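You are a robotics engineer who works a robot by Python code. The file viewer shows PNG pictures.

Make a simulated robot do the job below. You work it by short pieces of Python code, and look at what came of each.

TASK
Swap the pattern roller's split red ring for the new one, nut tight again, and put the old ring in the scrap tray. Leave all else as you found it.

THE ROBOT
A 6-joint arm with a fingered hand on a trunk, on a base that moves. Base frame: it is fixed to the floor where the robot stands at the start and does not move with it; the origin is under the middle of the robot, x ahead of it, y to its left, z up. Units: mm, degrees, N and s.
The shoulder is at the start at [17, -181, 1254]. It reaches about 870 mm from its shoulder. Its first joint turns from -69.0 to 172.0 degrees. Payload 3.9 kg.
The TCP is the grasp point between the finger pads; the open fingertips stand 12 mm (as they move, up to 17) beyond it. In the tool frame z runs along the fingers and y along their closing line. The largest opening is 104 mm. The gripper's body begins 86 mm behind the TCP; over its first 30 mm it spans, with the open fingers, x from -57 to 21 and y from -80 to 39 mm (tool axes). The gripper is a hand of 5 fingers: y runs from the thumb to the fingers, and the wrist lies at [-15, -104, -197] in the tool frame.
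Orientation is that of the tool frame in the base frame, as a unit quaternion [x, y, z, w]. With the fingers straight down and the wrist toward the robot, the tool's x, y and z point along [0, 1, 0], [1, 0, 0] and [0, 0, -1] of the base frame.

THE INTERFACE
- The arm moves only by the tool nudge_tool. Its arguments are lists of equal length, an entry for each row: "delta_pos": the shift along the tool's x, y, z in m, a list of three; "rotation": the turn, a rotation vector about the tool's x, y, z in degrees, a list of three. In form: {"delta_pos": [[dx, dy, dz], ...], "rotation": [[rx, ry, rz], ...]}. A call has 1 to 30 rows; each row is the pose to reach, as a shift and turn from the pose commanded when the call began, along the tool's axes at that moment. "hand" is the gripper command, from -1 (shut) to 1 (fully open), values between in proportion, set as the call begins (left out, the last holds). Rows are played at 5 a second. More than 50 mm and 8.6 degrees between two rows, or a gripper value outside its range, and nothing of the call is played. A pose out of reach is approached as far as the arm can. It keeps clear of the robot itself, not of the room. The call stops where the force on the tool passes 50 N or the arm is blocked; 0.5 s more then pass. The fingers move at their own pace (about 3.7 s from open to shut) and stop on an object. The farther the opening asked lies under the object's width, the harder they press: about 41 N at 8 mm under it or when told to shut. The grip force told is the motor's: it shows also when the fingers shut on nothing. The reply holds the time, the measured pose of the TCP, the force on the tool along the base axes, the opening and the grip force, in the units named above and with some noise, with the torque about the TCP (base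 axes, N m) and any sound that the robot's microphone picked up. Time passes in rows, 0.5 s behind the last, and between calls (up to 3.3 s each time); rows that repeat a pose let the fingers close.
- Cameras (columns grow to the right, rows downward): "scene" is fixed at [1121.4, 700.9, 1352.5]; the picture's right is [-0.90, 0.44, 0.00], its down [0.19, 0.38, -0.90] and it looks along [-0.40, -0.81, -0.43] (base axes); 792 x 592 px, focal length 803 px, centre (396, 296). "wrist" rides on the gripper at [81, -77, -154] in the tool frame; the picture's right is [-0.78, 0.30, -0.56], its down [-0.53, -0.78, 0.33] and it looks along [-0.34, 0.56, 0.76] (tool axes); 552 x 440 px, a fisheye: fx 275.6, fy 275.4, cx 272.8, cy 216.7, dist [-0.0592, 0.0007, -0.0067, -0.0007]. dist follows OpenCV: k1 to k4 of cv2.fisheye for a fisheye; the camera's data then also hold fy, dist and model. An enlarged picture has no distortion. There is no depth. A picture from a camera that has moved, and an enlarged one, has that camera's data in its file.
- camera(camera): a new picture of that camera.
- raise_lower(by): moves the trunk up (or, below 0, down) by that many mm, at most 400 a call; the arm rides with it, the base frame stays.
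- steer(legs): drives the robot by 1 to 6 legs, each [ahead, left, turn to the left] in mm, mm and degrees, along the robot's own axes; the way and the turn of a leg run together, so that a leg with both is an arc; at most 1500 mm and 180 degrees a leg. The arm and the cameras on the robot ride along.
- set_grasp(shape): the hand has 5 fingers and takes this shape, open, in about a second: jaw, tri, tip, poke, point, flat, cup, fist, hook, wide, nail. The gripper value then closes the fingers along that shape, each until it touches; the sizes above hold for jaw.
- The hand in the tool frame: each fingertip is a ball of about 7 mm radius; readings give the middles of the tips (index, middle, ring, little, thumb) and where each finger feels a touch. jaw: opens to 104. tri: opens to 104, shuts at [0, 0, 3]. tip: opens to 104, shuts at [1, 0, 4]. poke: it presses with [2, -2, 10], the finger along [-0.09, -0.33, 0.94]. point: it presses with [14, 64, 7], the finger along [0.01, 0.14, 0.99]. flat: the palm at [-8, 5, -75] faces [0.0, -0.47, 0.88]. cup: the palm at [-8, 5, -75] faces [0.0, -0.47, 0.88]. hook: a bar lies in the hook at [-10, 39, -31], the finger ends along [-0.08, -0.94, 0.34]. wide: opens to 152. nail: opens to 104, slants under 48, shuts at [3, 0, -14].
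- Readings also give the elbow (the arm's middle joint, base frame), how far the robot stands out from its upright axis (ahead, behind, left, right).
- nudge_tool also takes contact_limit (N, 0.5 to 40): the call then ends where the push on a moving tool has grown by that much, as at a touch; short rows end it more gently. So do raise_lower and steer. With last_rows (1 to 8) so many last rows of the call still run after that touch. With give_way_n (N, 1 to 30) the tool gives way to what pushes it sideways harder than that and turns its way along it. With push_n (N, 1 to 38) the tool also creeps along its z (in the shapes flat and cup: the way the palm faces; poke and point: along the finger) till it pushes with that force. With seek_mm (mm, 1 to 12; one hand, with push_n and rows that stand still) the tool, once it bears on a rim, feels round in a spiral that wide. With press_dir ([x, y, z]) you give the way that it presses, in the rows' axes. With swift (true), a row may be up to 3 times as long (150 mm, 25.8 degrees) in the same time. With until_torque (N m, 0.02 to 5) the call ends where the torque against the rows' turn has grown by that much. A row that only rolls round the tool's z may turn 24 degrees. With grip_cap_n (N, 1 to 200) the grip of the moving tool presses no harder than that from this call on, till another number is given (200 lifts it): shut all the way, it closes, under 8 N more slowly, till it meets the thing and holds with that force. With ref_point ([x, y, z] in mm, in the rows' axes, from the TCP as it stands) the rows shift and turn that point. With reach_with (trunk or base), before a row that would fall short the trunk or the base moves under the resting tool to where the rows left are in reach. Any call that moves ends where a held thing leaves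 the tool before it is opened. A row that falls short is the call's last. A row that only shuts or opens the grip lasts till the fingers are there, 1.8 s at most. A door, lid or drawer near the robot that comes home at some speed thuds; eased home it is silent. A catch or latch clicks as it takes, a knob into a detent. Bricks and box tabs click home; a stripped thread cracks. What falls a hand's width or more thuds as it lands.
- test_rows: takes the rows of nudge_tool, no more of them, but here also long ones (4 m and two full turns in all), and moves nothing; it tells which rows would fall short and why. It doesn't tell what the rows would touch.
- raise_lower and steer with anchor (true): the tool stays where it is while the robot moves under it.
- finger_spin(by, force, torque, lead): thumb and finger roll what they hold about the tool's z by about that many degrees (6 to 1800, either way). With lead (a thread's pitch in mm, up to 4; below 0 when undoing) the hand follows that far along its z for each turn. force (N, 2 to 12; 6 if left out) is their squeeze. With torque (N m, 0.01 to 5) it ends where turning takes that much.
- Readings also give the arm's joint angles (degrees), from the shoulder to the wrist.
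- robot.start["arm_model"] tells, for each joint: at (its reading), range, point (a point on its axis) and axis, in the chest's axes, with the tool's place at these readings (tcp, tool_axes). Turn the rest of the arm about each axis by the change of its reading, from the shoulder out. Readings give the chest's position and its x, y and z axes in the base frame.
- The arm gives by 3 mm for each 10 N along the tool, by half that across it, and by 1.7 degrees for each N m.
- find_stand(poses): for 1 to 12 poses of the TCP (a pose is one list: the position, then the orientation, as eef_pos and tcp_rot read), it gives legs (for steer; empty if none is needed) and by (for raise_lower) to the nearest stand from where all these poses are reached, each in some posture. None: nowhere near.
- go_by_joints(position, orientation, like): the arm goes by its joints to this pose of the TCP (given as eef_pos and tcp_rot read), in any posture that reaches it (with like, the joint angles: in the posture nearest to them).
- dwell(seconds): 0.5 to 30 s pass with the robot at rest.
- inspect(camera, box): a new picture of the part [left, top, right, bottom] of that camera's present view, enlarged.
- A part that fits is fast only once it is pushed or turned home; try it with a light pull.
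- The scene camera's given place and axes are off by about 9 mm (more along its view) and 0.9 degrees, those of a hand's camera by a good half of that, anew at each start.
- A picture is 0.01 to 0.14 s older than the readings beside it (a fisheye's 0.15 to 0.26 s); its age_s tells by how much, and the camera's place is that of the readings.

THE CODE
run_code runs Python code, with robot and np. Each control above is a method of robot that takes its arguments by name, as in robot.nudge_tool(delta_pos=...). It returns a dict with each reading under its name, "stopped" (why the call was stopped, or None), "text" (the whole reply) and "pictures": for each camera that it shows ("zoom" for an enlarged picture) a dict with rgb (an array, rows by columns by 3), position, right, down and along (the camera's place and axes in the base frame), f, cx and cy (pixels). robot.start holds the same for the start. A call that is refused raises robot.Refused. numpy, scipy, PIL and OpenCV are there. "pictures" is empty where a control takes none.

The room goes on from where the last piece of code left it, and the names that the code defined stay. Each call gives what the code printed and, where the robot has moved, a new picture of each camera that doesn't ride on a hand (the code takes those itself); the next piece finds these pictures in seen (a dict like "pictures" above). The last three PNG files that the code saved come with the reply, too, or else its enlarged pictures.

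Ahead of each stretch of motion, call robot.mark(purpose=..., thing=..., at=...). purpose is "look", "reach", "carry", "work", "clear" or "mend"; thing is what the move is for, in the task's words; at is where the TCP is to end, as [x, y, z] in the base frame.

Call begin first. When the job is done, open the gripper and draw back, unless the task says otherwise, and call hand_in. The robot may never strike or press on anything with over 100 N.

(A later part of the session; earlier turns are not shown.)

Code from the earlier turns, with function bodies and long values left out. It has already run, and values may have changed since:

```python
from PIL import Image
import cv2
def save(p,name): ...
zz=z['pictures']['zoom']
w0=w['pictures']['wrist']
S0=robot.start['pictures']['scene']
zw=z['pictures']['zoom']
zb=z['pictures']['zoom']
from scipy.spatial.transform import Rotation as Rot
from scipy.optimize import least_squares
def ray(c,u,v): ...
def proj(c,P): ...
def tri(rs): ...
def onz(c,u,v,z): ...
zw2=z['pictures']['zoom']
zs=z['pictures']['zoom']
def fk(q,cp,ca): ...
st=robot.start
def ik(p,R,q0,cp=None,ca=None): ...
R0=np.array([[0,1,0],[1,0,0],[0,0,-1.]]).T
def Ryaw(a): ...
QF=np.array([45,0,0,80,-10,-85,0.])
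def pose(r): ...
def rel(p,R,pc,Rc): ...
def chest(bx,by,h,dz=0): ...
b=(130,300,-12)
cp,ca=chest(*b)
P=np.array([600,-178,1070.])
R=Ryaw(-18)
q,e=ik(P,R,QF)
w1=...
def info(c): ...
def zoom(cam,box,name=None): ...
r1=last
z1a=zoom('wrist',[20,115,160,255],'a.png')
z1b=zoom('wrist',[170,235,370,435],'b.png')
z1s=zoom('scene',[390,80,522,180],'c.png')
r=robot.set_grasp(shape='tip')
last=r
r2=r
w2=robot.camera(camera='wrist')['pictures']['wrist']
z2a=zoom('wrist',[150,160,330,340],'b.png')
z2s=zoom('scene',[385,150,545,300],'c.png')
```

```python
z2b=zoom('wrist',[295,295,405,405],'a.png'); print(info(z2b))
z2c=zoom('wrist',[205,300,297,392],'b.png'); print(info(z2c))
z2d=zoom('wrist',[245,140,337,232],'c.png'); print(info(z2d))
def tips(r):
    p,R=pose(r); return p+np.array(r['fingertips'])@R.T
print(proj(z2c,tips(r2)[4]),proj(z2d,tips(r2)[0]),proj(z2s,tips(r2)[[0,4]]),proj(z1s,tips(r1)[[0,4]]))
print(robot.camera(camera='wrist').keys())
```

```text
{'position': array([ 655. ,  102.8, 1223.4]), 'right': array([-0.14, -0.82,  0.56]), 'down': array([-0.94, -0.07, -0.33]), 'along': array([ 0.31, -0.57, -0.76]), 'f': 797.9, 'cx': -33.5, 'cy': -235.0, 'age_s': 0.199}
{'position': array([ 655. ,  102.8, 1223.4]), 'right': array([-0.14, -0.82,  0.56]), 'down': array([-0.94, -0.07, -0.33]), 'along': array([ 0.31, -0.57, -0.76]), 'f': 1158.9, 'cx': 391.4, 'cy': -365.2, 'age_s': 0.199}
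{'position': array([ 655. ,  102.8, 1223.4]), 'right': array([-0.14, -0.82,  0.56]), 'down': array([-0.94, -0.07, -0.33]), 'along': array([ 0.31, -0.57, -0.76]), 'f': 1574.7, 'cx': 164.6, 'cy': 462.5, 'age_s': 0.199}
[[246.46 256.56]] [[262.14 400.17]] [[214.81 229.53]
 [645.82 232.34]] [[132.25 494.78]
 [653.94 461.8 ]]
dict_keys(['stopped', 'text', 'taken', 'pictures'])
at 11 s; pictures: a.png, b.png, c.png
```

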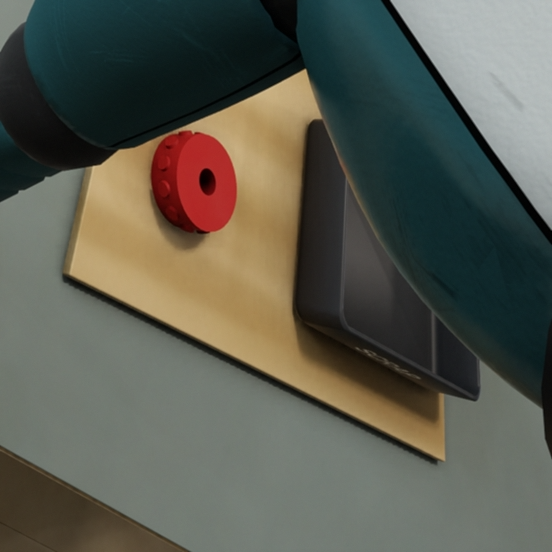

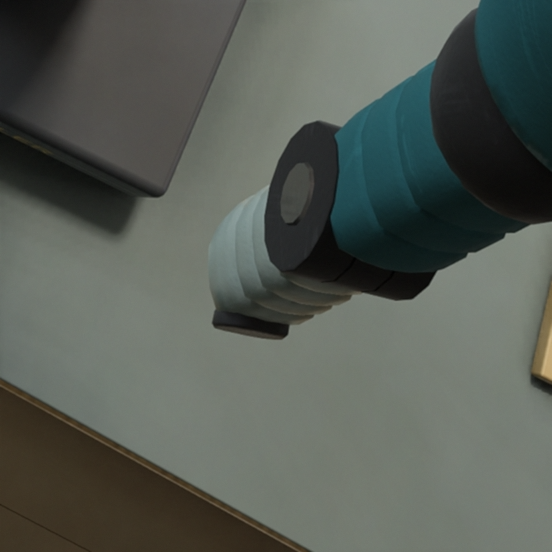

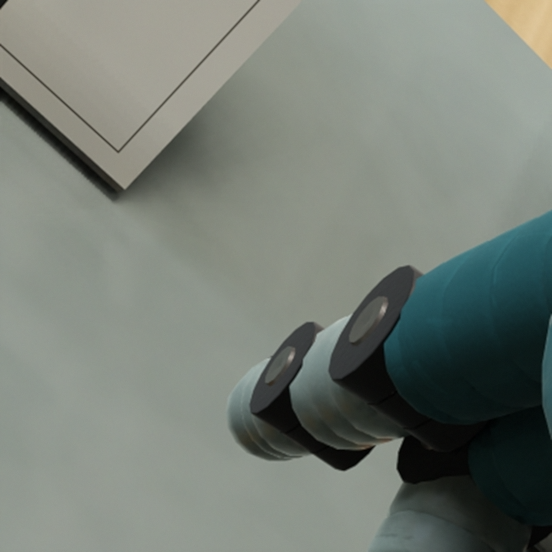

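```python
def cT(c):
    R=np.stack([c['right'],c['down'],c['along']],1).astype(float)
    U,_,V=np.linalg.svd(R); return np.array(c['position'],float),U@V
def corr(c,x):
    p,R=cT(c); R2=R@Rot.from_rotvec(np.radians(x[3:6])).as_matrix(); d=dict(c)
    d.update(position=p+R@x[:3],right=R2[:,0],down=R2[:,1],along=R2[:,2]); return d
def isscene(c): return abs(c['position'][0]-1121.4)<1 and abs(c['position'][1]-700.9)<1
OBS=[('nut',zz,389.5,113.5),('nut',zs,399.5,68.5),('nut',zw,408.5,149),('nut',z1a,337,201),('nut',z2a,256,286.5),
('ring',zb,465,380),('ring',z1b,234.5,177),('ring',z2b,207.5,181),
('b1',zb,61,518),('b1',z1b,243,18),('b2',zb,701,540),('b2',z1b,92.5,209),('b2',z2b,68,275),('b3',zb,694,156),('b3',z1b,408,470),('b3',z2b,445,461),('b3',zw2,246,353)]
KN=[(tips(r1)[0],z1s,167,489,4),(tips(r1)[4],z1s,682,447,4),(tips(r2)[0],z2s,241,226,3),(tips(r2)[4],z2s,665,225,3),(tips(r2)[4],z2c,266,272,7),(tips(r2)[0],z2d,272,416,6)]
def BA(OBS,KN,verbose=True):
    names=sorted({o[0] for o in OBS})
    P0=np.array([tri([ray(c,u,v) for n,c,u,v in OBS if n==m])[0] for m in names])
    def f(x):
        res=[x[:3]/np.array([6,6,10]),x[3:6]/0.6,x[6:9]/3.5,x[9:12]/0.35]
        for n,c,u,v in OBS:
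            P=x[12+3*names.index(n):15+3*names.index(n)]
            cc=corr(c,x[:6] if isscene(c) else x[6:12]); o,d=ray(cc,u,v)
            dist=np.linalg.norm(P-o); s=0.3 if isscene(c) else 0.3+dist*0.0012
            if n[0]=='b': s*=1.5
            res.append(np.cross(P-o,d)/s)
        for P,c,u,v,s in KN:
            cc=corr(c,x[:6] if isscene(c) else x[6:12]); res.append((proj(cc,P)[0]-[u,v])/s)
        return np.concatenate(res)
    s=least_squares(f,np.r_[np.zeros(12),P0.ravel()])
    sd=np.sqrt(np.diag(np.linalg.inv(s.jac.T@s.jac)))
    if verbose:
        print('cost',2*s.cost,len(s.fun)); print(s.x[:12],sd[:12]); print(s.fun[12:])
        for i,n in enumerate(names): print(n,s.x[12+3*i:15+3*i],sd[12+3*i:15+3*i])
    return s.x[:6],s.x[6:12],{n:s.x[12+3*i:15+3*i] for i,n in enumerate(names)}
XS,XW,PTS=BA(OBS,KN)
def C(c): return corr(c,XS if isscene(c) else XW)
for i in range(4):
    t=robot.camera(camera='wrist'); c=t['pictures']['wrist']; print(t['taken'],c['position'],np.array(c['along'])*1000)
```

```text
cost 8.086182704077101 75
[-0.86 -1.03 -8.13 -0.18 -0.45  0.5  -1.93 -0.97 -0.34  0.3  -0.03  0.05] [2.51 2.99 4.85 0.18 0.15 0.25 0.91 0.98 1.13 0.2  0.19 0.15]
[ 0.13  0.03 -0.21 -0.1  -0.01  0.14 -0.07  0.59 -0.2   0.33 -0.45  0.06 -0.21 -0.11  0.01 -0.01 -0.01  0.05  0.06 -0.    0.   -0.01  0.09 -0.09
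  0.05  0.   -0.05 -0.13 -0.14  0.02 -0.01 -0.    0.02 -0.19 -0.31  0.08  0.24  0.31 -0.32  0.11 -0.01 -0.14 -0.1  -0.25  0.3  -0.02  0.08 -0.1
 -0.32 -0.    0.05 -0.2  -0.02  0.6   0.94 -0.64 -0.27  0.64 -0.35 -0.6  -0.22  0.72 -0.1 ]
b1 [ 688.31 -252.71  886.35] [1.12 1.61 1.47]
b2 [ 544.71 -162.24  886.14] [1.08 1.37 1.37]
b3 [ 385.93 -414.67  888.39] [1.84 2.78 2.22]
nut [ 700.1     0.43 1000.86] [0.66 0.9  0.78]
ring [ 567.77 -247.26  905.12] [0.94 1.27 1.26]
 [ 655.   102.8 1223.4] [ 311.4 -567.  -762.7]
 [ 655.   102.8 1223.4] [ 311.4 -567.  -762.7]
 [ 655.   102.8 1223.4] [ 311.4 -567.  -762.7]
 [ 655.   102.8 1223.4] [ 311.4 -567.  -762.7]
at 11 s; pictures: none, as the robot has not moved
```

```python
def circ(c3,r,n=72):
    a=np.linspace(0,2*np.pi,n,endpoint=False); return np.array(c3,float)+np.stack([r*np.cos(a),r*np.sin(a),0*a],1)
def overlay(c,sets,name,scale=1):
    im=np.ascontiguousarray(np.asarray(c['rgb']).astype(np.uint8)).copy()
    if scale!=1: im=cv2.resize(im,None,fx=scale,fy=scale,interpolation=cv2.INTER_CUBIC)
    cols=[(0,255,255),(255,0,255),(255,255,255),(0,255,0)]
    for i,s in enumerate(sets):
        for u,v in proj(C(c),s): cv2.circle(im,(int(round(u*scale)),int(round(v*scale))),1,cols[i%4],-1)
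    Image.fromarray(im).save(name)
N=PTS['nut'].copy()
def zfront(c,u,v,r,ctr=None):
    ctr=N if ctr is None else ctr
    o,d=ray(C(c),u,v); a=d[:2]@d[:2]; m=o[:2]-ctr[:2]; b=2*m@d[:2]; cc=m@m-r*r
    t=(-b-np.sqrt(b*b-4*a*cc))/(2*a); return (o+t*d)[2]
print('nut top',zfront(zs,399,100,15),'nut low',zfront(zs,398,160,15),'washer top',zfront(zs,397,186,20.3),'washer bottom',zfront(zs,396,225,20.3))
for v in [229,318,402,486,568]: print(v,zfront(zs,392,v,22.5))
print('base top',onz(C(zz),212,494,901), 'table', tri([ray(C(z2d),123,192),ray(C(S0),270,343)]))
sets=[circ([N[0],N[1],z],r) for z,r in [(N[2],15),(N[2]-16,20.3),(N[2]-24,22.5),(N[2]-42,22.5),(N[2]-60,22.5),(N[2]-96,22.5)]]
overlay(zs,sets,'a.png'); overlay(z2a,sets,'b.png',2); overlay(zb,[circ(PTS['ring'],22.5),circ(PTS['ring'],6.2),circ(PTS['ring']-[0,0,18],22.5)],'c.png')
```

```text
nut top 1001.0081320624776 nut low 988.7978601848924 washer top 985.9042284990492 washer bottom 977.8985689512904
229 978.0878043899045
318 959.6337922948918
402 941.907245519957
486 923.8718129204648
568 905.9595072282425
base top [777.65  30.44 901.  ] table (array([ 886.14, -149.69,  878.28]), [np.float64(1.0587684560051989), np.float64(1.0587684560051023)])
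at 11 s; pictures: a.png, b.png, c.png
```

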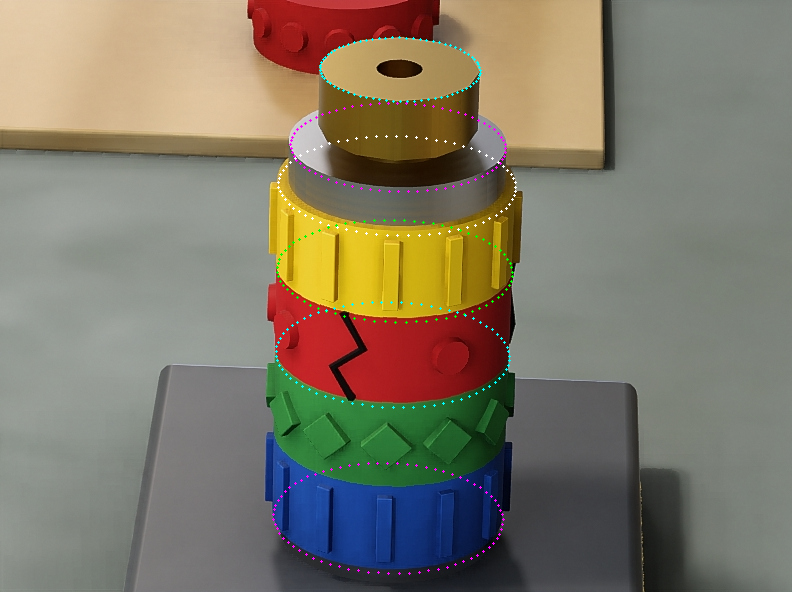

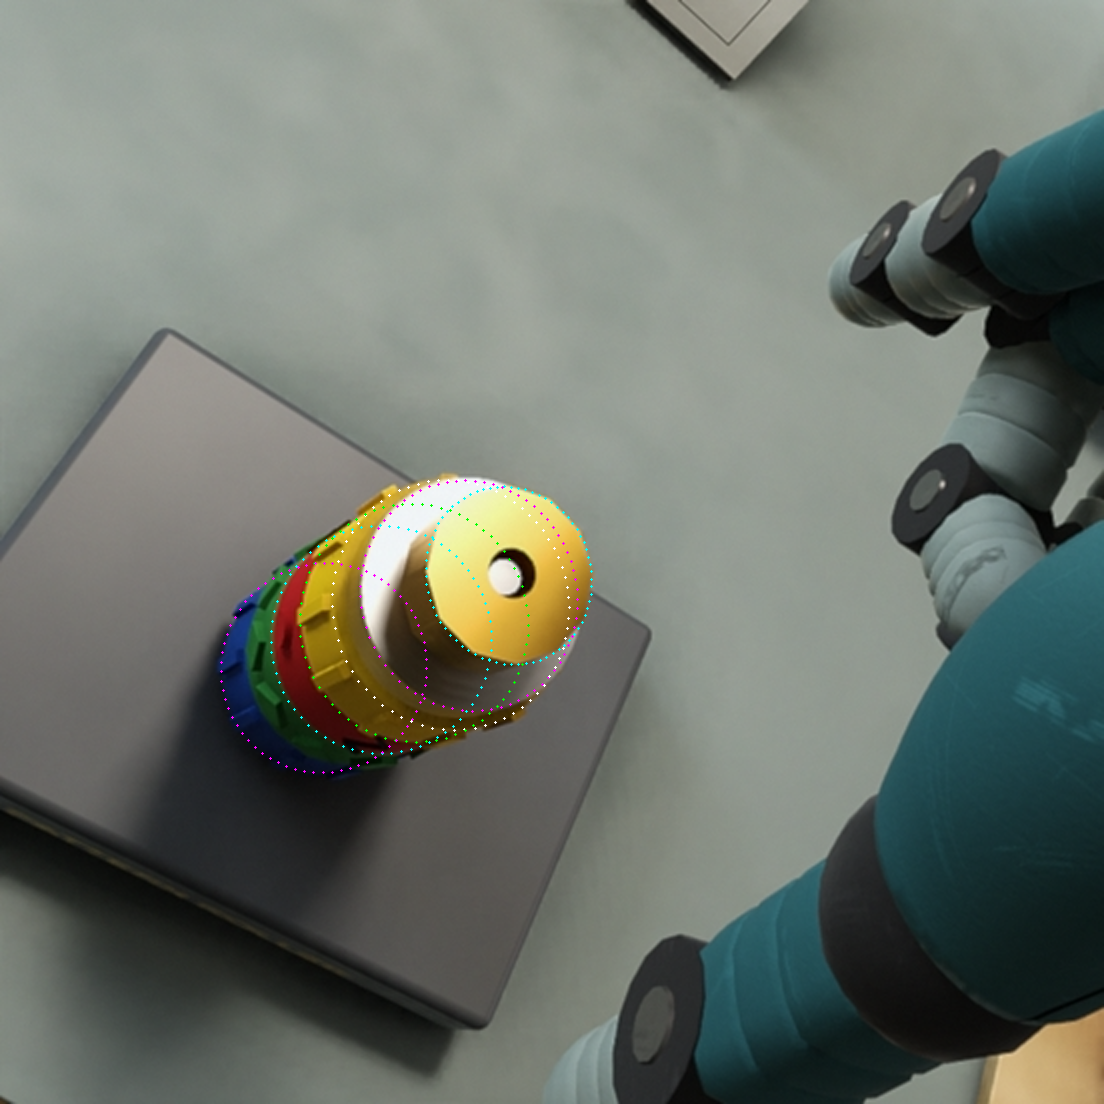

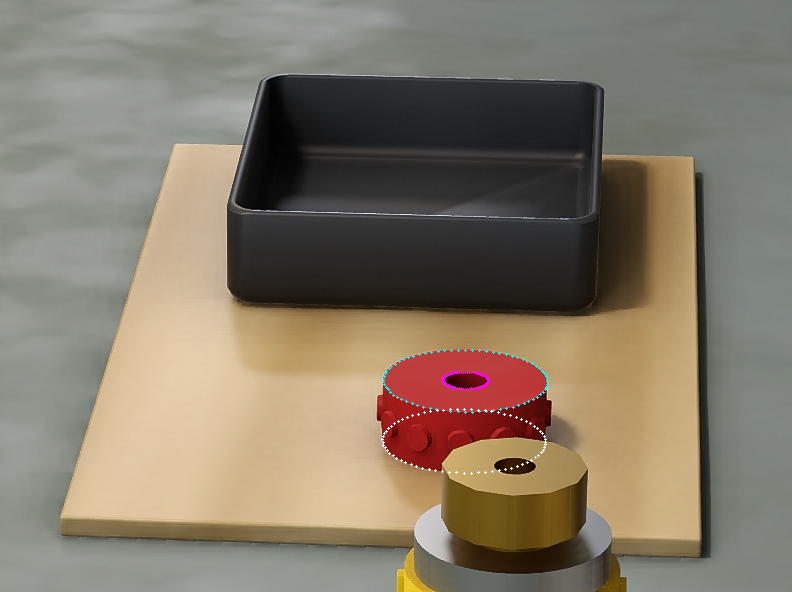

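```python
from scipy.spatial.transform import Slerp
def H(w): return float(np.clip(w/52-1,-1,1))
def show(r):
    p,R=pose(r); e=np.degrees(Rot.from_matrix(R@R0.T).as_rotvec())
    print('t',r['clock'],'p',p,'rot',e,'F',r['wrist_force'],'T',r['wrist_torque'],'w',r['gripper_width'],'g',r['grasp_force'],'stop',r['stopped'])
    skip=('clock','eef_pos','tcp_rot','wrist_force','wrist_torque','gripper_width','grasp_force','shape','elbow','trunk','robot x','stands','chest')
    for l in r['text'].split('\n'):
        if not l.startswith(skip) or 'mean' in l: print('   ',l)
def rounded(pts,rad):
    pts=[np.array(p,float) for p in pts]; out=[pts[0]]
    for i in range(1,len(pts)-1):
        a,b,c=pts[i-1],pts[i],pts[i+1]; la=np.linalg.norm(a-b); lc=np.linalg.norm(c-b)
        rr=rad[i-1] if hasattr(rad,'__len__') else rad
        ra=min(rr,la*(1 if i==1 else .5)); rc=min(rr,lc*(1 if i==len(pts)-2 else .5))
        s=b+(a-b)/la*ra; e=b+(c-b)/lc*rc
        for t in np.linspace(0,1,12): out.append((1-t)**2*s+2*t*(1-t)*b+t*t*e)
    out.append(pts[-1]); return np.array(out)
def plan(way,R=None,speed=110,rad=20,n=None,hold=0,frm=None):
    pc,Rc=pose(last) if frm is None else frm
    R=Rc if R is None else R
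    path=rounded([pc]+list(way),rad); s=np.r_[0,np.cumsum(np.linalg.norm(np.diff(path,axis=0),axis=1))]
    rv=np.degrees(Rot.from_matrix(Rc.T@R).as_rotvec())
    if n is None: n=int(min(30-hold,max(2,np.ceil(s[-1]/speed*5),np.ceil(np.linalg.norm(rv)/5))))
    D=[];A=[]
    for k in range(1,n+1):
        t=k/n; u=t*t*(3-2*t)
        p=np.array([np.interp(u*s[-1],s,path[:,j]) for j in range(3)])
        D.append([float(x) for x in Rc.T@(p-pc)/1000]); A.append([float(x) for x in rv*u])
    return D+[D[-1]]*hold,A+[A[-1]]*hold
def go(way,R=None,speed=110,rad=20,n=None,hold=0,frm=None,**kw):
    global last
    D,A=plan(way,R,speed,rad,n,hold,frm)
    last=robot.nudge_tool(delta_pos=D,rotation=A,**kw); show(last); return last
def still(n,**kw):
    global last
    last=robot.nudge_tool(delta_pos=[[0,0,0]]*n,rotation=[[0,0,0]]*n,**kw); show(last); return last
RW=Ryaw(-30); TX,TY=RW[:,0],RW[:,1]
def look(P,sz=100,wsz=110):
    u,v=proj(C(S0),P)[0]; a=zoom('scene',[u-sz*.66,v-sz/2,u+sz*.66,v+sz/2],'a.png')
    w=robot.camera(camera='wrist')['pictures']['wrist']; u,v=proj(C(w),P)[0]
    b=zoom('wrist',[u-wsz/2,v-wsz/2,u+wsz/2,v+wsz/2],'b.png'); return a,b
G=np.array([N[0],N[1],999.5])-0.6*TX
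robot.mark(purpose='reach',thing='nut',at=list(G))
go([G+[0,0,35],G],RW,n=9,hold=2,hand=H(46))
r3=last; z3s,z3w=look(N)
overlay(z3s,[circ(N,15),tips(last)[[0,4]]],'a.png'); overlay(z3w,[circ(N,15),tips(last)[[0,4]]],'b.png',2)
```

```text
t 14.6 p [ 698.2    1.8 1001.6] rot [  0.     0.   -30.25] F [0.5, 0.2, -0.4] T [-0.01, 0.02, -0.02] w 45.8 g 0.0 stop None
    mean force: [-0.02, 0.04, 0.03]
    fingertips: [[0.0, 29.9, 3.8], [-8.7, -4.2, -47.5], [-25.4, -6.9, -55.1], [-36.7, -8.3, -61.7], [-0.3, -30.8, 3.0]]
    joint angles: [43.8, -13.6, 0.0, 83.6, -24.4, -90.6, 16.2]
    joints allow a turn about the tool's z of: [90.0, -120.0]
at 15 s; pictures: scene, a.png, b.png
```

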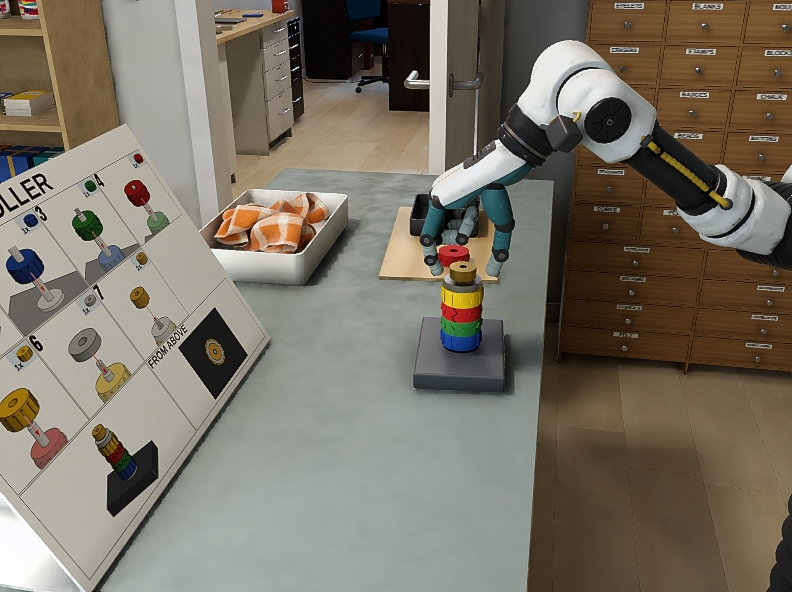

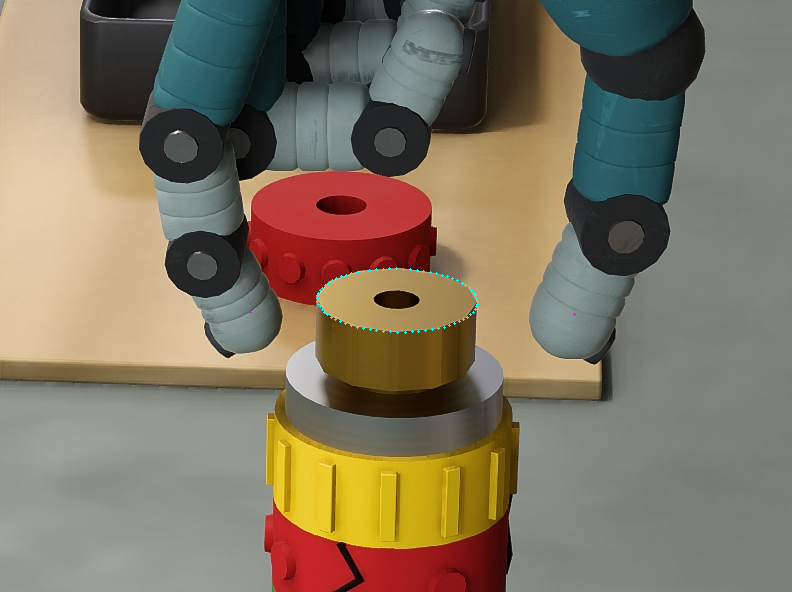

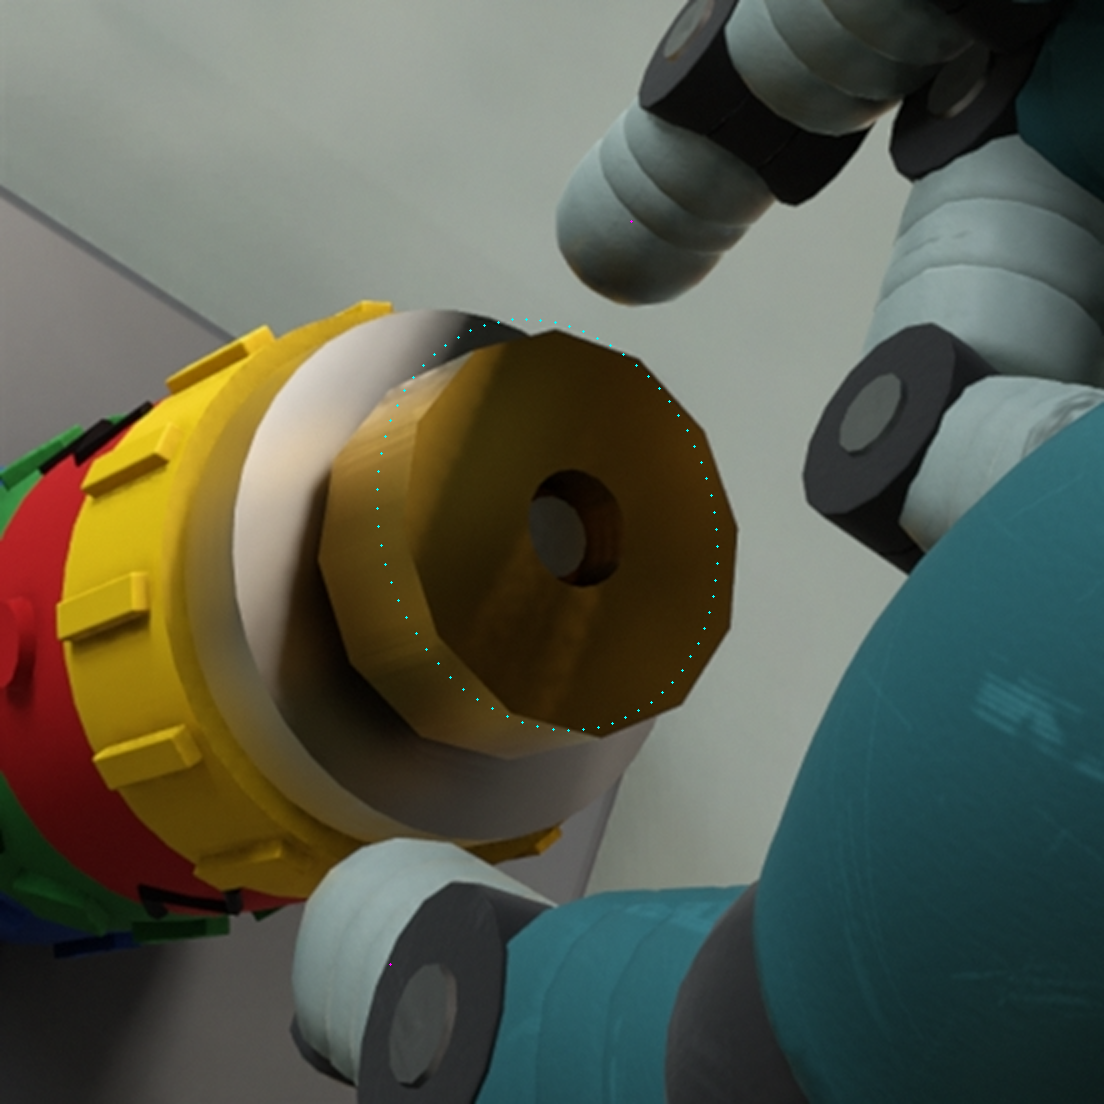

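```python
for r_,c_ in [(st,w0),(r1,w1),(r2,w2),(r3,z3w)]:
    p,R=pose(r_); pc,Rc=cT(c_); print(R.T@(pc-p),(R.T@Rc).T.ravel()*1000)
print(info(z3w))
print(proj(C(z3w),tips(r3)[[0,4]])*2, proj(C(z3s),tips(r3)[[0,4]]))
print(r3['text'])
print(fk(r3['joint angles'],r3['chest position'],r3['chest axes'])[0],fk(r2['joint angles'],r2['chest position'],r2['chest axes'])[0],fk(r1['joint angles'],r1['chest position'],r1['chest axes'])[0])
```

```text
[  81.01  -75.47 -153.6 ] [-774.89  294.38 -559.36 -534.11 -778.21  330.34 -338.05  554.74  760.25]
[  80.49  -74.92 -154.36] [-775.85  297.13 -556.56 -535.31 -776.91  331.45 -333.91  555.09  761.82]
[  81.15  -75.76 -154.69] [-776.53  295.87 -556.29 -534.53 -776.76  333.03 -333.58  555.97  761.33]
[  79.19  -75.02 -153.1 ] [-776.61  295.77 -556.24 -534.03 -777.47  332.19 -334.21  555.03  761.74]
{'position': array([ 673.3,  108. , 1154.7]), 'right': array([-0.14, -0.82,  0.56]), 'down': array([-0.94, -0.07, -0.33]), 'along': array([ 0.31, -0.57, -0.76]), 'f': 1277.8, 'cx': 269.9, 'cy': 17.6, 'age_s': 0.196}
[[630.9  221.39]
 [390.07 964.28]] [[249.94 312.19]
 [573.51 313.64]]
clock: 14.6
eef_pos: [698.2, 1.8, 1001.6]
tcp_rot: [0.867, 0.498, 0.0, 0.0]
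wrist_force: [0.5, 0.2, -0.4]
mean force: [-0.02, 0.04, 0.03]
wrist_torque: [-0.01, 0.02, -0.02]
gripper_width: 45.8
grasp_force: 0.0
shape: tip
fingertips: [[0.0, 29.9, 3.8], [-8.7, -4.2, -47.5], [-25.4, -6.9, -55.1], [-36.7, -8.3, -61.7], [-0.3, -30.8, 3.0]]
joint angles: [43.8, -13.6, 0.0, 83.6, -24.4, -90.6, 16.2]
elbow: [358.2, 139.8, 1038.8]
joints allow a turn about the tool's z of: [90.0, -120.0]
trunk travel left (down, up): [-358.0, 99.0]
robot x, y, heading: [130.0, 296.1, -12.0]
stands out: [672.0, 287.0, 294.0, 284.0]
chest position: [109.7, 297.9, 1254.0]
chest axes: [[0.9776, -0.2084, -0.0292], [0.2085, 0.978, 0.0014], [0.0282, -0.0075, 0.9996]]
[ 698.28    2.51 1003.45] [ 679.35   -3.06 1070.82] [ 598.76 -178.17 1070.1 ]
at 15 s; pictures: none, as the robot has not moved
```

```python
Mp=np.array([80.5,-75.5,-154.]); MR=np.array([[-776,295.8,-557.1],[-534.5,-777.3,331.7],[-335,555.2,761.3]]).T/1000
U,_,V=np.linalg.svd(MR); MR=U@V
def stop_pose(r,c):
    p,R=pose(r); pc,Rc=cT(c); R2=Rc@MR.T
    Rm=Rot.from_matrix([R,R2]).mean().as_matrix(); return (p+pc-Rm@Mp)/2,Rm
def wcam(c,p,R,xw):
    Rc=R@MR; d=dict(c); d.update(position=p+R@Mp,right=Rc[:,0],down=Rc[:,1],along=Rc[:,2]); return corr(d,xw)
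STOPS=[(st,w0),(r1,w1),(r2,w2),(r3,z3w)]
def sidx(c): return int(np.argmin([np.linalg.norm(np.array(c['position'])-np.array(s[1]['position'])) for s in STOPS]))
OBS.append(('nut',z3w,575.5/2,528/2))
KN2=[(1,0,z1s,167,489,4),(1,4,z1s,682,447,4),(2,0,z2s,241,226,2),(2,4,z2s,665,225,2),(2,4,z2c,266,272,6),(2,0,z2d,272,416,4),
(3,0,z3s,248,317,2),(3,4,z3s,572,316,2),(3,0,z3w,319,111,3),(3,4,z3w,204,482,4)]
def BA2():
    names=sorted({o[0] for o in OBS}); ns=len(STOPS); SP=[stop_pose(*s) for s in STOPS]
    P0=np.array([tri([ray(c,u,v) for n,c,u,v in OBS if n==m])[0] for m in names]); o0=12+6*ns
    SI=[None if isscene(o[1]) else sidx(o[1]) for o in OBS]
    def poses(x): return [(SP[i][0]+x[12+6*i:15+6*i],SP[i][1]@Rot.from_rotvec(np.radians(x[15+6*i:18+6*i])).as_matrix()) for i in range(ns)]
    def f(x):
        res=[x[:3]/np.array([6,6,10]),x[3:6]/0.6,x[6:9]/3.5,x[9:12]/0.35,(x[12:o0].reshape(-1,6)/np.array([.7,.7,.7,.1,.1,.1])).ravel()]
        ps=poses(x)
        for (n,c,u,v),si in zip(OBS,SI):
            P=x[o0+3*names.index(n):o0+3+3*names.index(n)]
            cc=corr(c,x[:6]) if si is None else wcam(c,*ps[si],x[6:12]); o,d=ray(cc,u,v)
            s=0.3 if si is None else 0.1+np.linalg.norm(P-o)*0.001
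            if n[0]=='b': s*=1.5
            res.append(np.cross(P-o,d)/s)
        for si,k,c,u,v,s in KN2:
            P=ps[si][0]+ps[si][1]@np.array(STOPS[si][0]['fingertips'][k])
            cc=corr(c,x[:6]) if isscene(c) else wcam(c,*ps[si],x[6:12]); res.append((proj(cc,P)[0]-[u,v])/s)
        return np.concatenate(res)
    s=least_squares(f,np.r_[np.zeros(o0),P0.ravel()]); print('cost',2*s.cost,s.x[:12]); print(s.x[12:o0].reshape(-1,6))
    pts={n:s.x[o0+3*i:o0+3+3*i] for i,n in enumerate(names)}; print(pts)
    return s.x[:6],s.x[6:12],pts,poses(s.x)
XS,XW,PTS,PS=BA2()
N=PTS['nut'].copy(); p,R=PS[3]; print(p,'nut top in tool',R.T@(N-p))
```

```text
cost 14.831012419739663 [-2.58 -1.18 -9.35 -0.18 -0.35  0.53 -2.8  -1.08 -0.23  0.28  0.14  0.17]
[[-0.02 -0.16  0.14 -0.   -0.    0.02]
 [-0.47 -0.14  0.18  0.03 -0.01 -0.01]
 [ 0.06 -0.19 -0.2  -0.02  0.01 -0.03]
 [ 0.38  0.47 -0.16  0.01 -0.   -0.01]]
{'b1': array([ 687.69, -253.47,  886.16]), 'b2': array([ 544.28, -162.22,  886.16]), 'b3': array([ 385.26, -413.88,  888.76]), 'nut': array([ 699.95,    0.07, 1000.9 ]), 'ring': array([ 567.1 , -247.41,  905.12])}
[ 698.48    1.62 1000.97] nut top in tool [-0.61  2.06  0.06]
at 15 s; pictures: none, as the robot has not moved
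```

```python
def tstep(d,rot=(0,0,0),n=2,hold=0,**kw):
    global last
    D=[[float(x)*k/n/1000 for x in d] for k in range(1,n+1)]; A=[[float(x)*k/n for x in rot] for k in range(1,n+1)]
    last=robot.nudge_tool(delta_pos=D+[D[-1]]*hold,rotation=A+[A[-1]]*hold,**kw); show(last); return last
robot.mark(purpose='reach',thing='nut',at=[700,0,999])
tstep([-0.4,2.1,2.0],n=2,hold=1,hand=H(36))
zoom('scene',[95,345,135,375],'a.png'); zoom('scene',[138,308,178,338],'b.png'); zoom('scene',[396,220,528,320],'c.png')
```

```text
t 15.6 p [700.6   0.1 999.6] rot [  0.08  -0.08 -30.25] F [-0.2, -0.4, 0.4] T [0.01, -0.04, 0.0] w 32.8 g 0.0 stop None
    fingertips: [[0.5, 24.2, 4.2], [-9.5, -3.6, -47.4], [-24.3, -7.5, -56.5], [-35.6, -7.4, -61.9], [0.3, -24.8, 2.5]]
    joint angles: [43.9, -13.2, 0.0, 83.0, -24.0, -90.2, 16.3]
    joints allow a turn about the tool's z of: [90.0, -110.0]
at 16 s; pictures: scene, a.png, b.png, c.png
```

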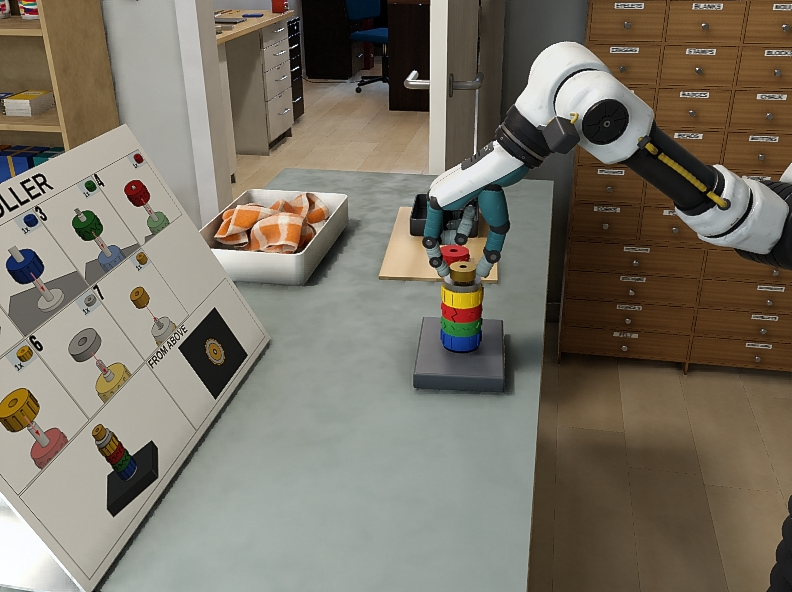

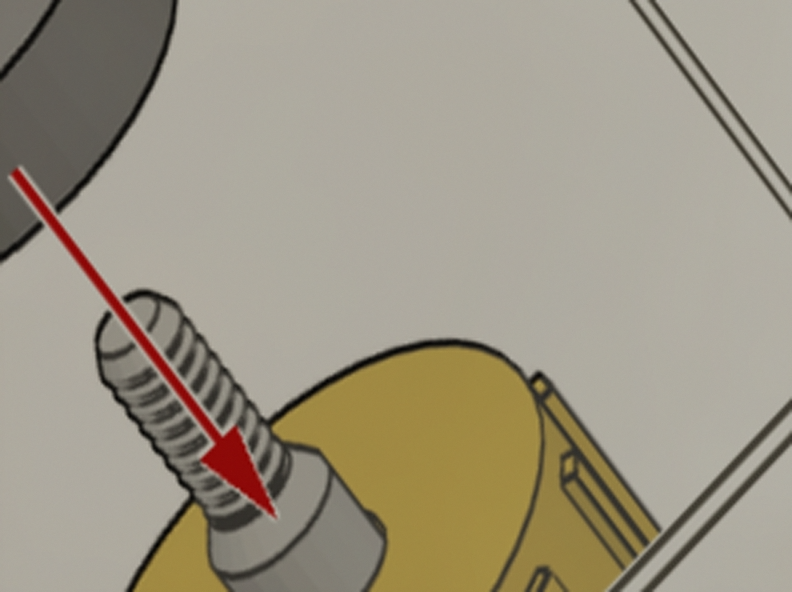

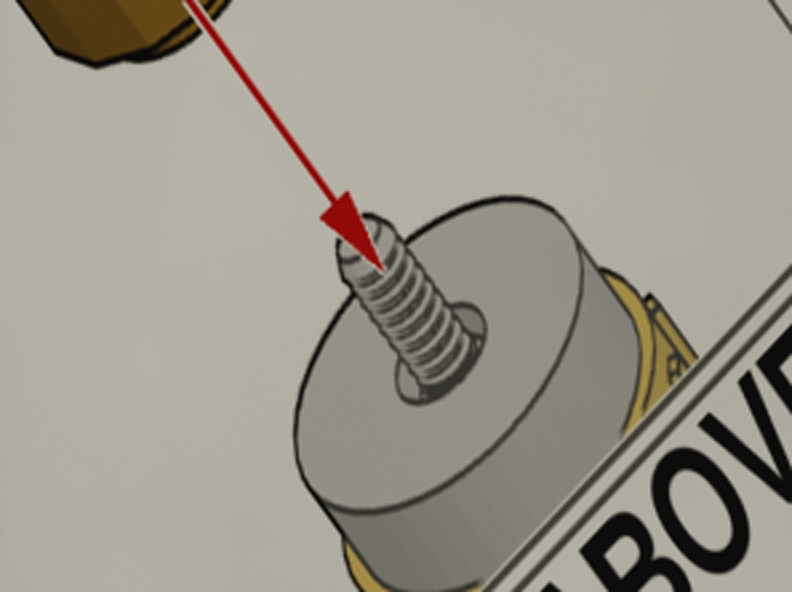

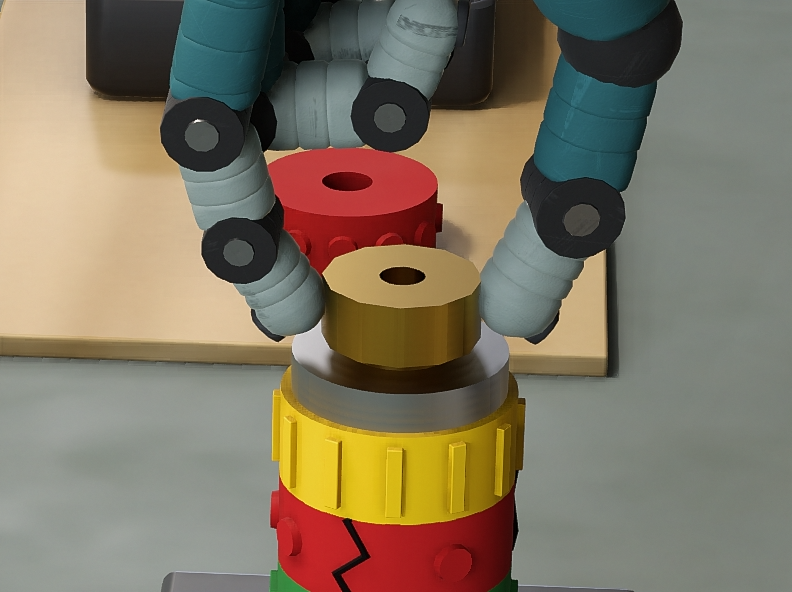

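```python
robot.mark(purpose='work',thing='nut',at=[700,0,1001])
last=robot.finger_spin(by=-360,force=8,lead=-1.5); show(last)
a,b=look(N)
overlay(a,[circ(N,15),tips(last)[[0,4]]],'a.png')
```

```text
t 54.5 p [ 699.    -0.9 1001.7] rot [-0.33 -0.16 29.74] F [-0.2, 0.2, -0.5] T [0.0, 0.02, 0.01] w 33.9 g 0.0 stop None
    mean force: [0.06, -0.46, -0.19]
    fingertips: [[0.0, 24.1, 5.0], [-9.5, -3.6, -47.4], [-24.7, -5.7, -57.9], [-35.9, -7.4, -65.8], [0.3, -24.8, 2.5]]
    joint angles: [48.5, 1.4, 0.0, 82.7, 25.0, -99.3, -31.7]
    fingers rolled: -360.0
    strokes: 5
at 55 s; pictures: scene, b.png, a.png
```

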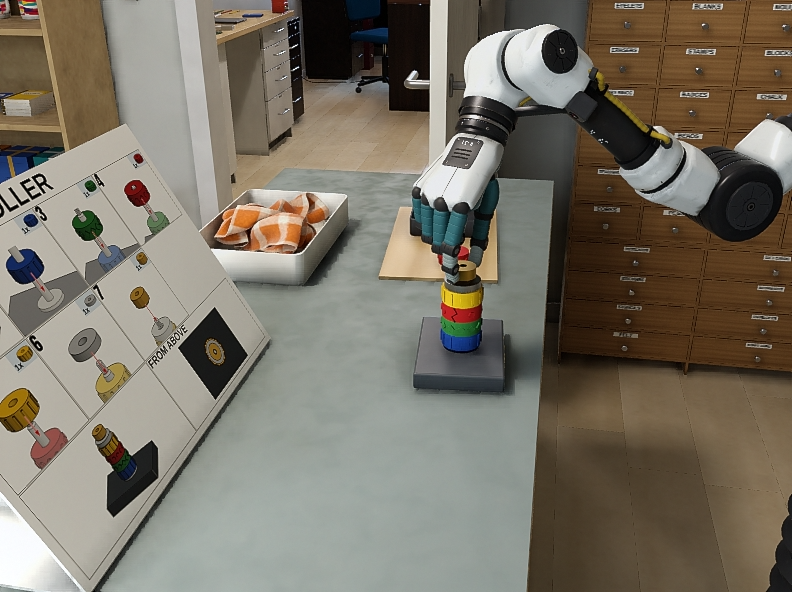

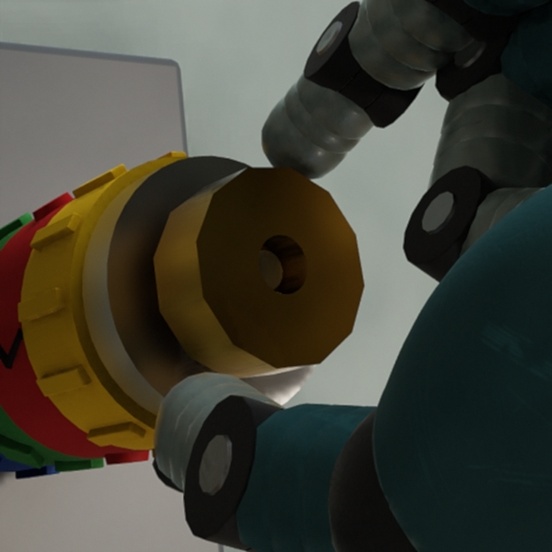

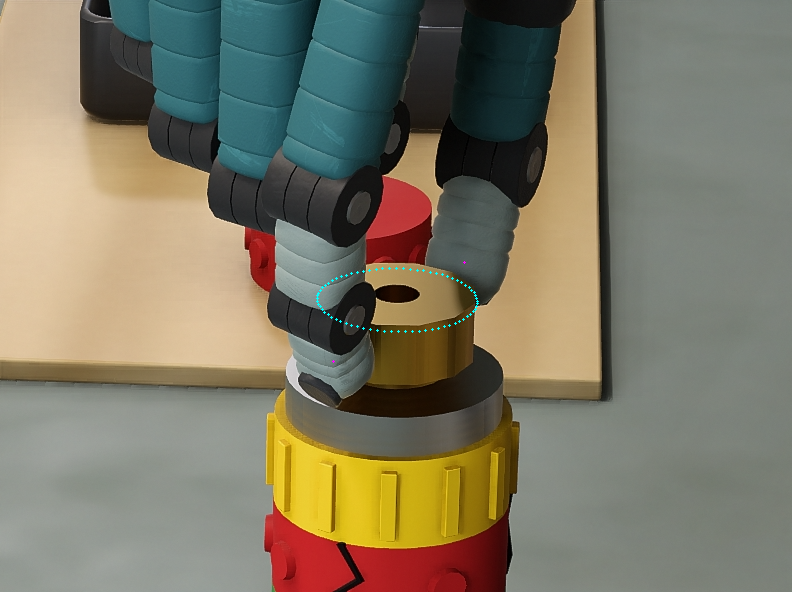

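```python
import datetime; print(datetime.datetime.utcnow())
robot.mark(purpose='work',thing='nut',at=[700,0,1008])
last=robot.finger_spin(by=-1800,force=8,lead=-1.25); show(last)
a,b=look(N+[0,0,5])
overlay(a,[circ(N+[0,0,7.5],15),tips(last)[[0,4]]],'a.png'); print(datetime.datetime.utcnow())
```

```text
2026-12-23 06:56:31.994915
t 121.8 p [ 700.2   -0.3 1003.3] rot [-0.78 -0.78 69.85] F [0.5, 0.8, -0.9] T [-0.02, -0.03, 0.0] w 33.3 g 0.0 stop None
    mean force: [-0.48, -0.25, -0.35]
    fingertips: [[0.0, 24.1, 5.0], [-8.6, -4.5, -48.5], [-24.7, -5.7, -57.9], [-37.1, -8.3, -65.3], [0.3, -24.8, 2.5]]
    joint angles: [61.7, 4.8, 0.0, 59.0, 42.1, -109.0, -68.4]
    fingers rolled: -580.0
    strokes: 7
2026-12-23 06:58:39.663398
at 122 s; pictures: scene, b.png, a.png
```

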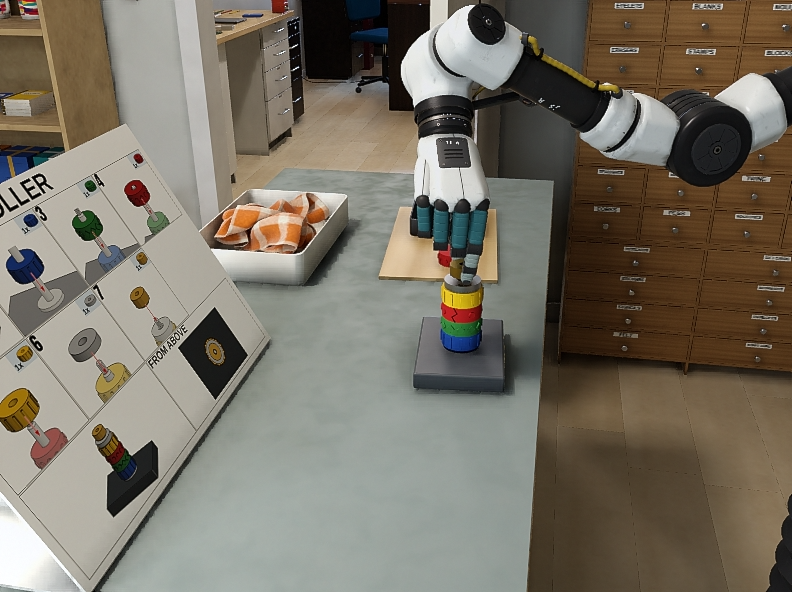

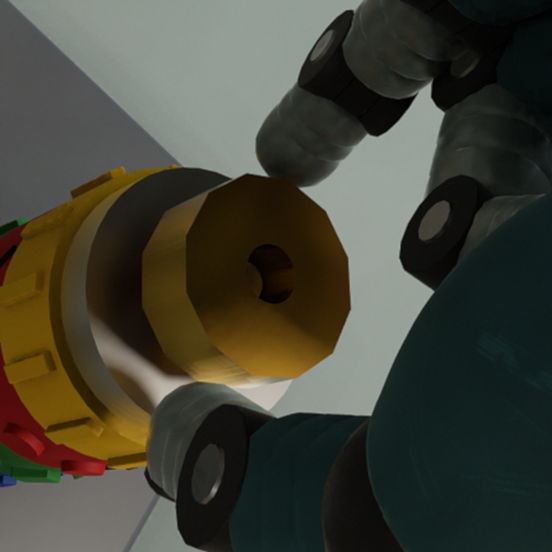

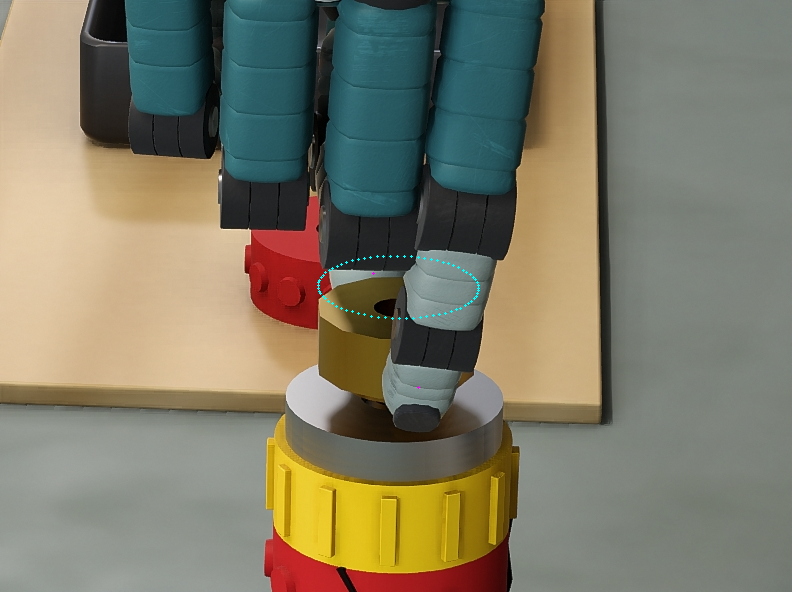

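```python
robot.mark(purpose='work',thing='nut',at=[700,0,1008])
last=robot.finger_spin(by=-1800,force=8,lead=-1.25); show(last)
a,b=look(N+[0,0,5])
overlay(a,[circ(N+[0,0,5.3],15),tips(last)[[0,4]]],'a.png'); print(pose(last)[1][:,2]*57.3)
```

```text
t 188.4 p [ 699.9    1.  1007.7] rot [-0.26 -1.12 68.91] F [0.9, -0.1, -0.5] T [0.0, 0.0, 0.0] w 31.1 g 0.0 stop None
    mean force: [-0.01, 0.04, 0.01]
    fingertips: [[0.2, 23.6, 3.9], [-8.3, -1.8, -50.5], [-24.5, -7.5, -58.7], [-37.0, -7.4, -64.9], [0.0, -24.0, 4.1]]
    joint angles: [61.6, 5.1, 0.0, 59.9, 42.8, -109.1, -67.0]
    fingers rolled: -540.0
    strokes: 7
[  1.01   0.4  -57.29]
at 188 s; pictures: scene, b.png, a.png
```

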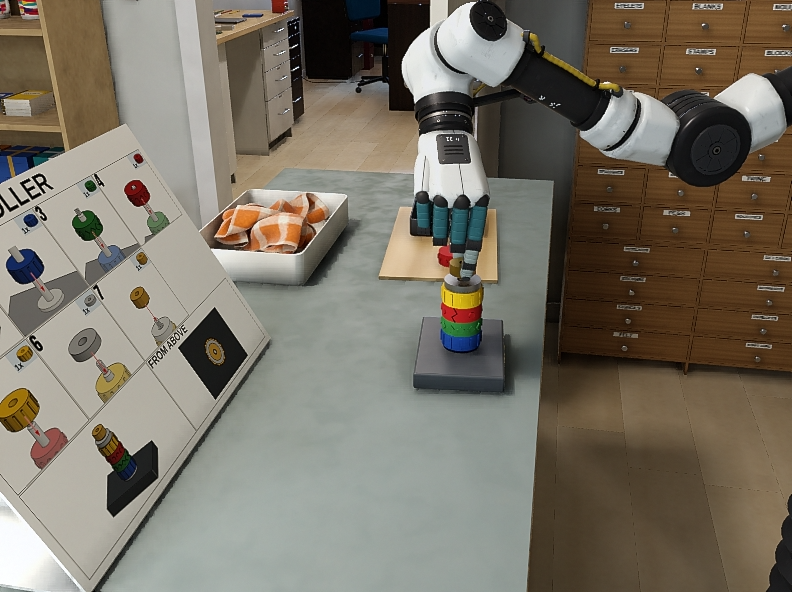

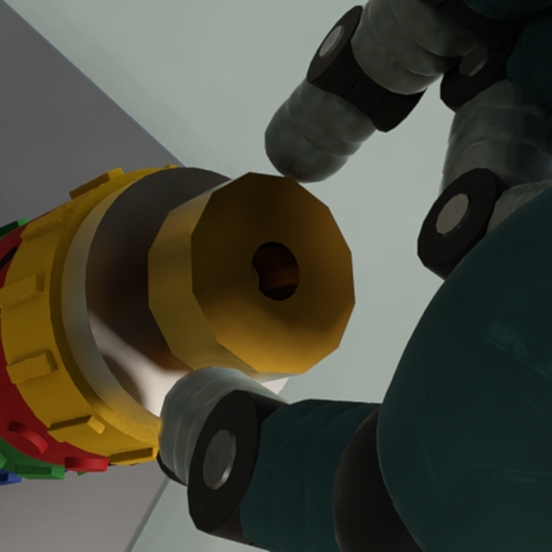

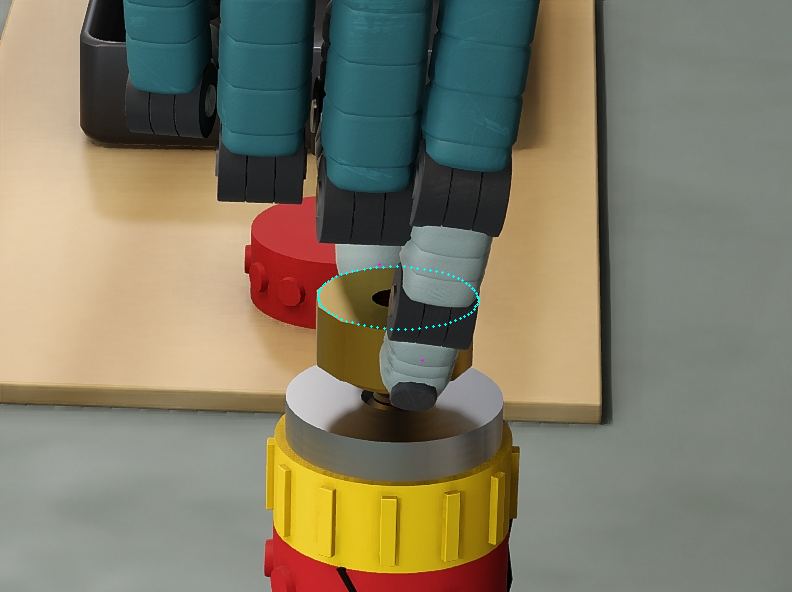

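```python
I3=np.eye(3); Z3=np.zeros(3)
def TC(c): return wcam(c,Z3,I3,XW)   # wrist picture with its camera in the tool frame
def fitcirc(c,uv,r,x0=(0,0,0)):
    cc=TC(c)
    def f(x):
        out=[]
        for u,v in uv:
            P=onz(cc,u,v,x[2]); out.append(np.hypot(*(P[:2]-x[:2]))-r)
        return out
    s=least_squares(f,np.array(x0,float)); return s.x,np.abs(s.fun).max()
p,R=stop_pose(last,b); print(p,R[:,2]*57.3)
print('nut in tool by readings',R.T@(N+[0,0,5.3]-p))
for zt in [-2,-1,0,1,2]: print(onz(TC(b),275.5,271,zt))
```

```text
[ 699.83   -0.09 1007.15] [  1.06   0.4  -57.29]
nut in tool by readings [-0.04  0.17  0.95]
[ 1.59 -1.63 -2.  ]
[ 1.05 -1.14 -1.  ]
[ 0.5  -0.65  0.  ]
[-0.04 -0.16  1.  ]
[-0.58  0.33  2.  ]
at 188 s; pictures: none, as the robot has not moved
```

```python
def upright(R):
    z=R[:,2]; ax=np.cross(z,[0,0,-1.]); return np.degrees(R.T@ax)
robot.mark(purpose='work',thing='nut',at=[700,0,1008])
tstep([0,0,2.0],rot=upright(R),n=1)
last=robot.finger_spin(by=-1800,force=8,lead=-1.25); show(last)
a,b=look(N+[0,0,7])
overlay(a,[circ(N+[0,0,7.2],15),tips(last)[[0,4]]],'a.png'); p,R=stop_pose(last,b); print(p,R[:,2]*57.3)
```

```text
t 189.2 p [ 700.3    0.5 1004.5] rot [-0.09 -0.09 69.02] F [0.7, -0.2, 0.3] T [-0.03, -0.02, -0.04] w 31.0 g 0.1 stop None
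    fingertips: [[0.2, 23.6, 3.9], [-8.9, -4.4, -46.7], [-24.9, -7.3, -54.6], [-35.7, -7.4, -62.1], [0.0, -24.0, 4.1]]
    joint angles: [62.0, 4.6, 0.0, 58.8, 41.7, -109.3, -67.2]
    joints allow a turn about the tool's z of: [190.0, -20.0]
t 203.6 p [ 700.8    1.4 1009.8] rot [-0.34  0.17 69.02] F [-0.6, -1.0, 0.1] T [-0.01, 0.01, 0.01] w 24.9 g 7.7 stop it has come off its thread and is still held
    fingertips: [[-0.3, 18.8, 3.9], [-8.1, -2.6, -59.7], [-25.0, -5.3, -64.8], [-37.0, -5.4, -70.5], [-0.1, -20.3, 3.3]]
    touch: [[0.2, 14.5, 4.4], -, -, -, [-0.3, -15.4, 2.6]]
    joint angles: [62.6, 4.5, 0.0, 58.7, 41.5, -109.7, -66.9]
    fingers rolled: -120.0
    strokes: 2
    stopped: it has come off its thread and is still held
[ 700.26    0.84 1009.7 ] [  0.09  -0.34 -57.3 ]
at 204 s; pictures: scene, b.png, a.png
```

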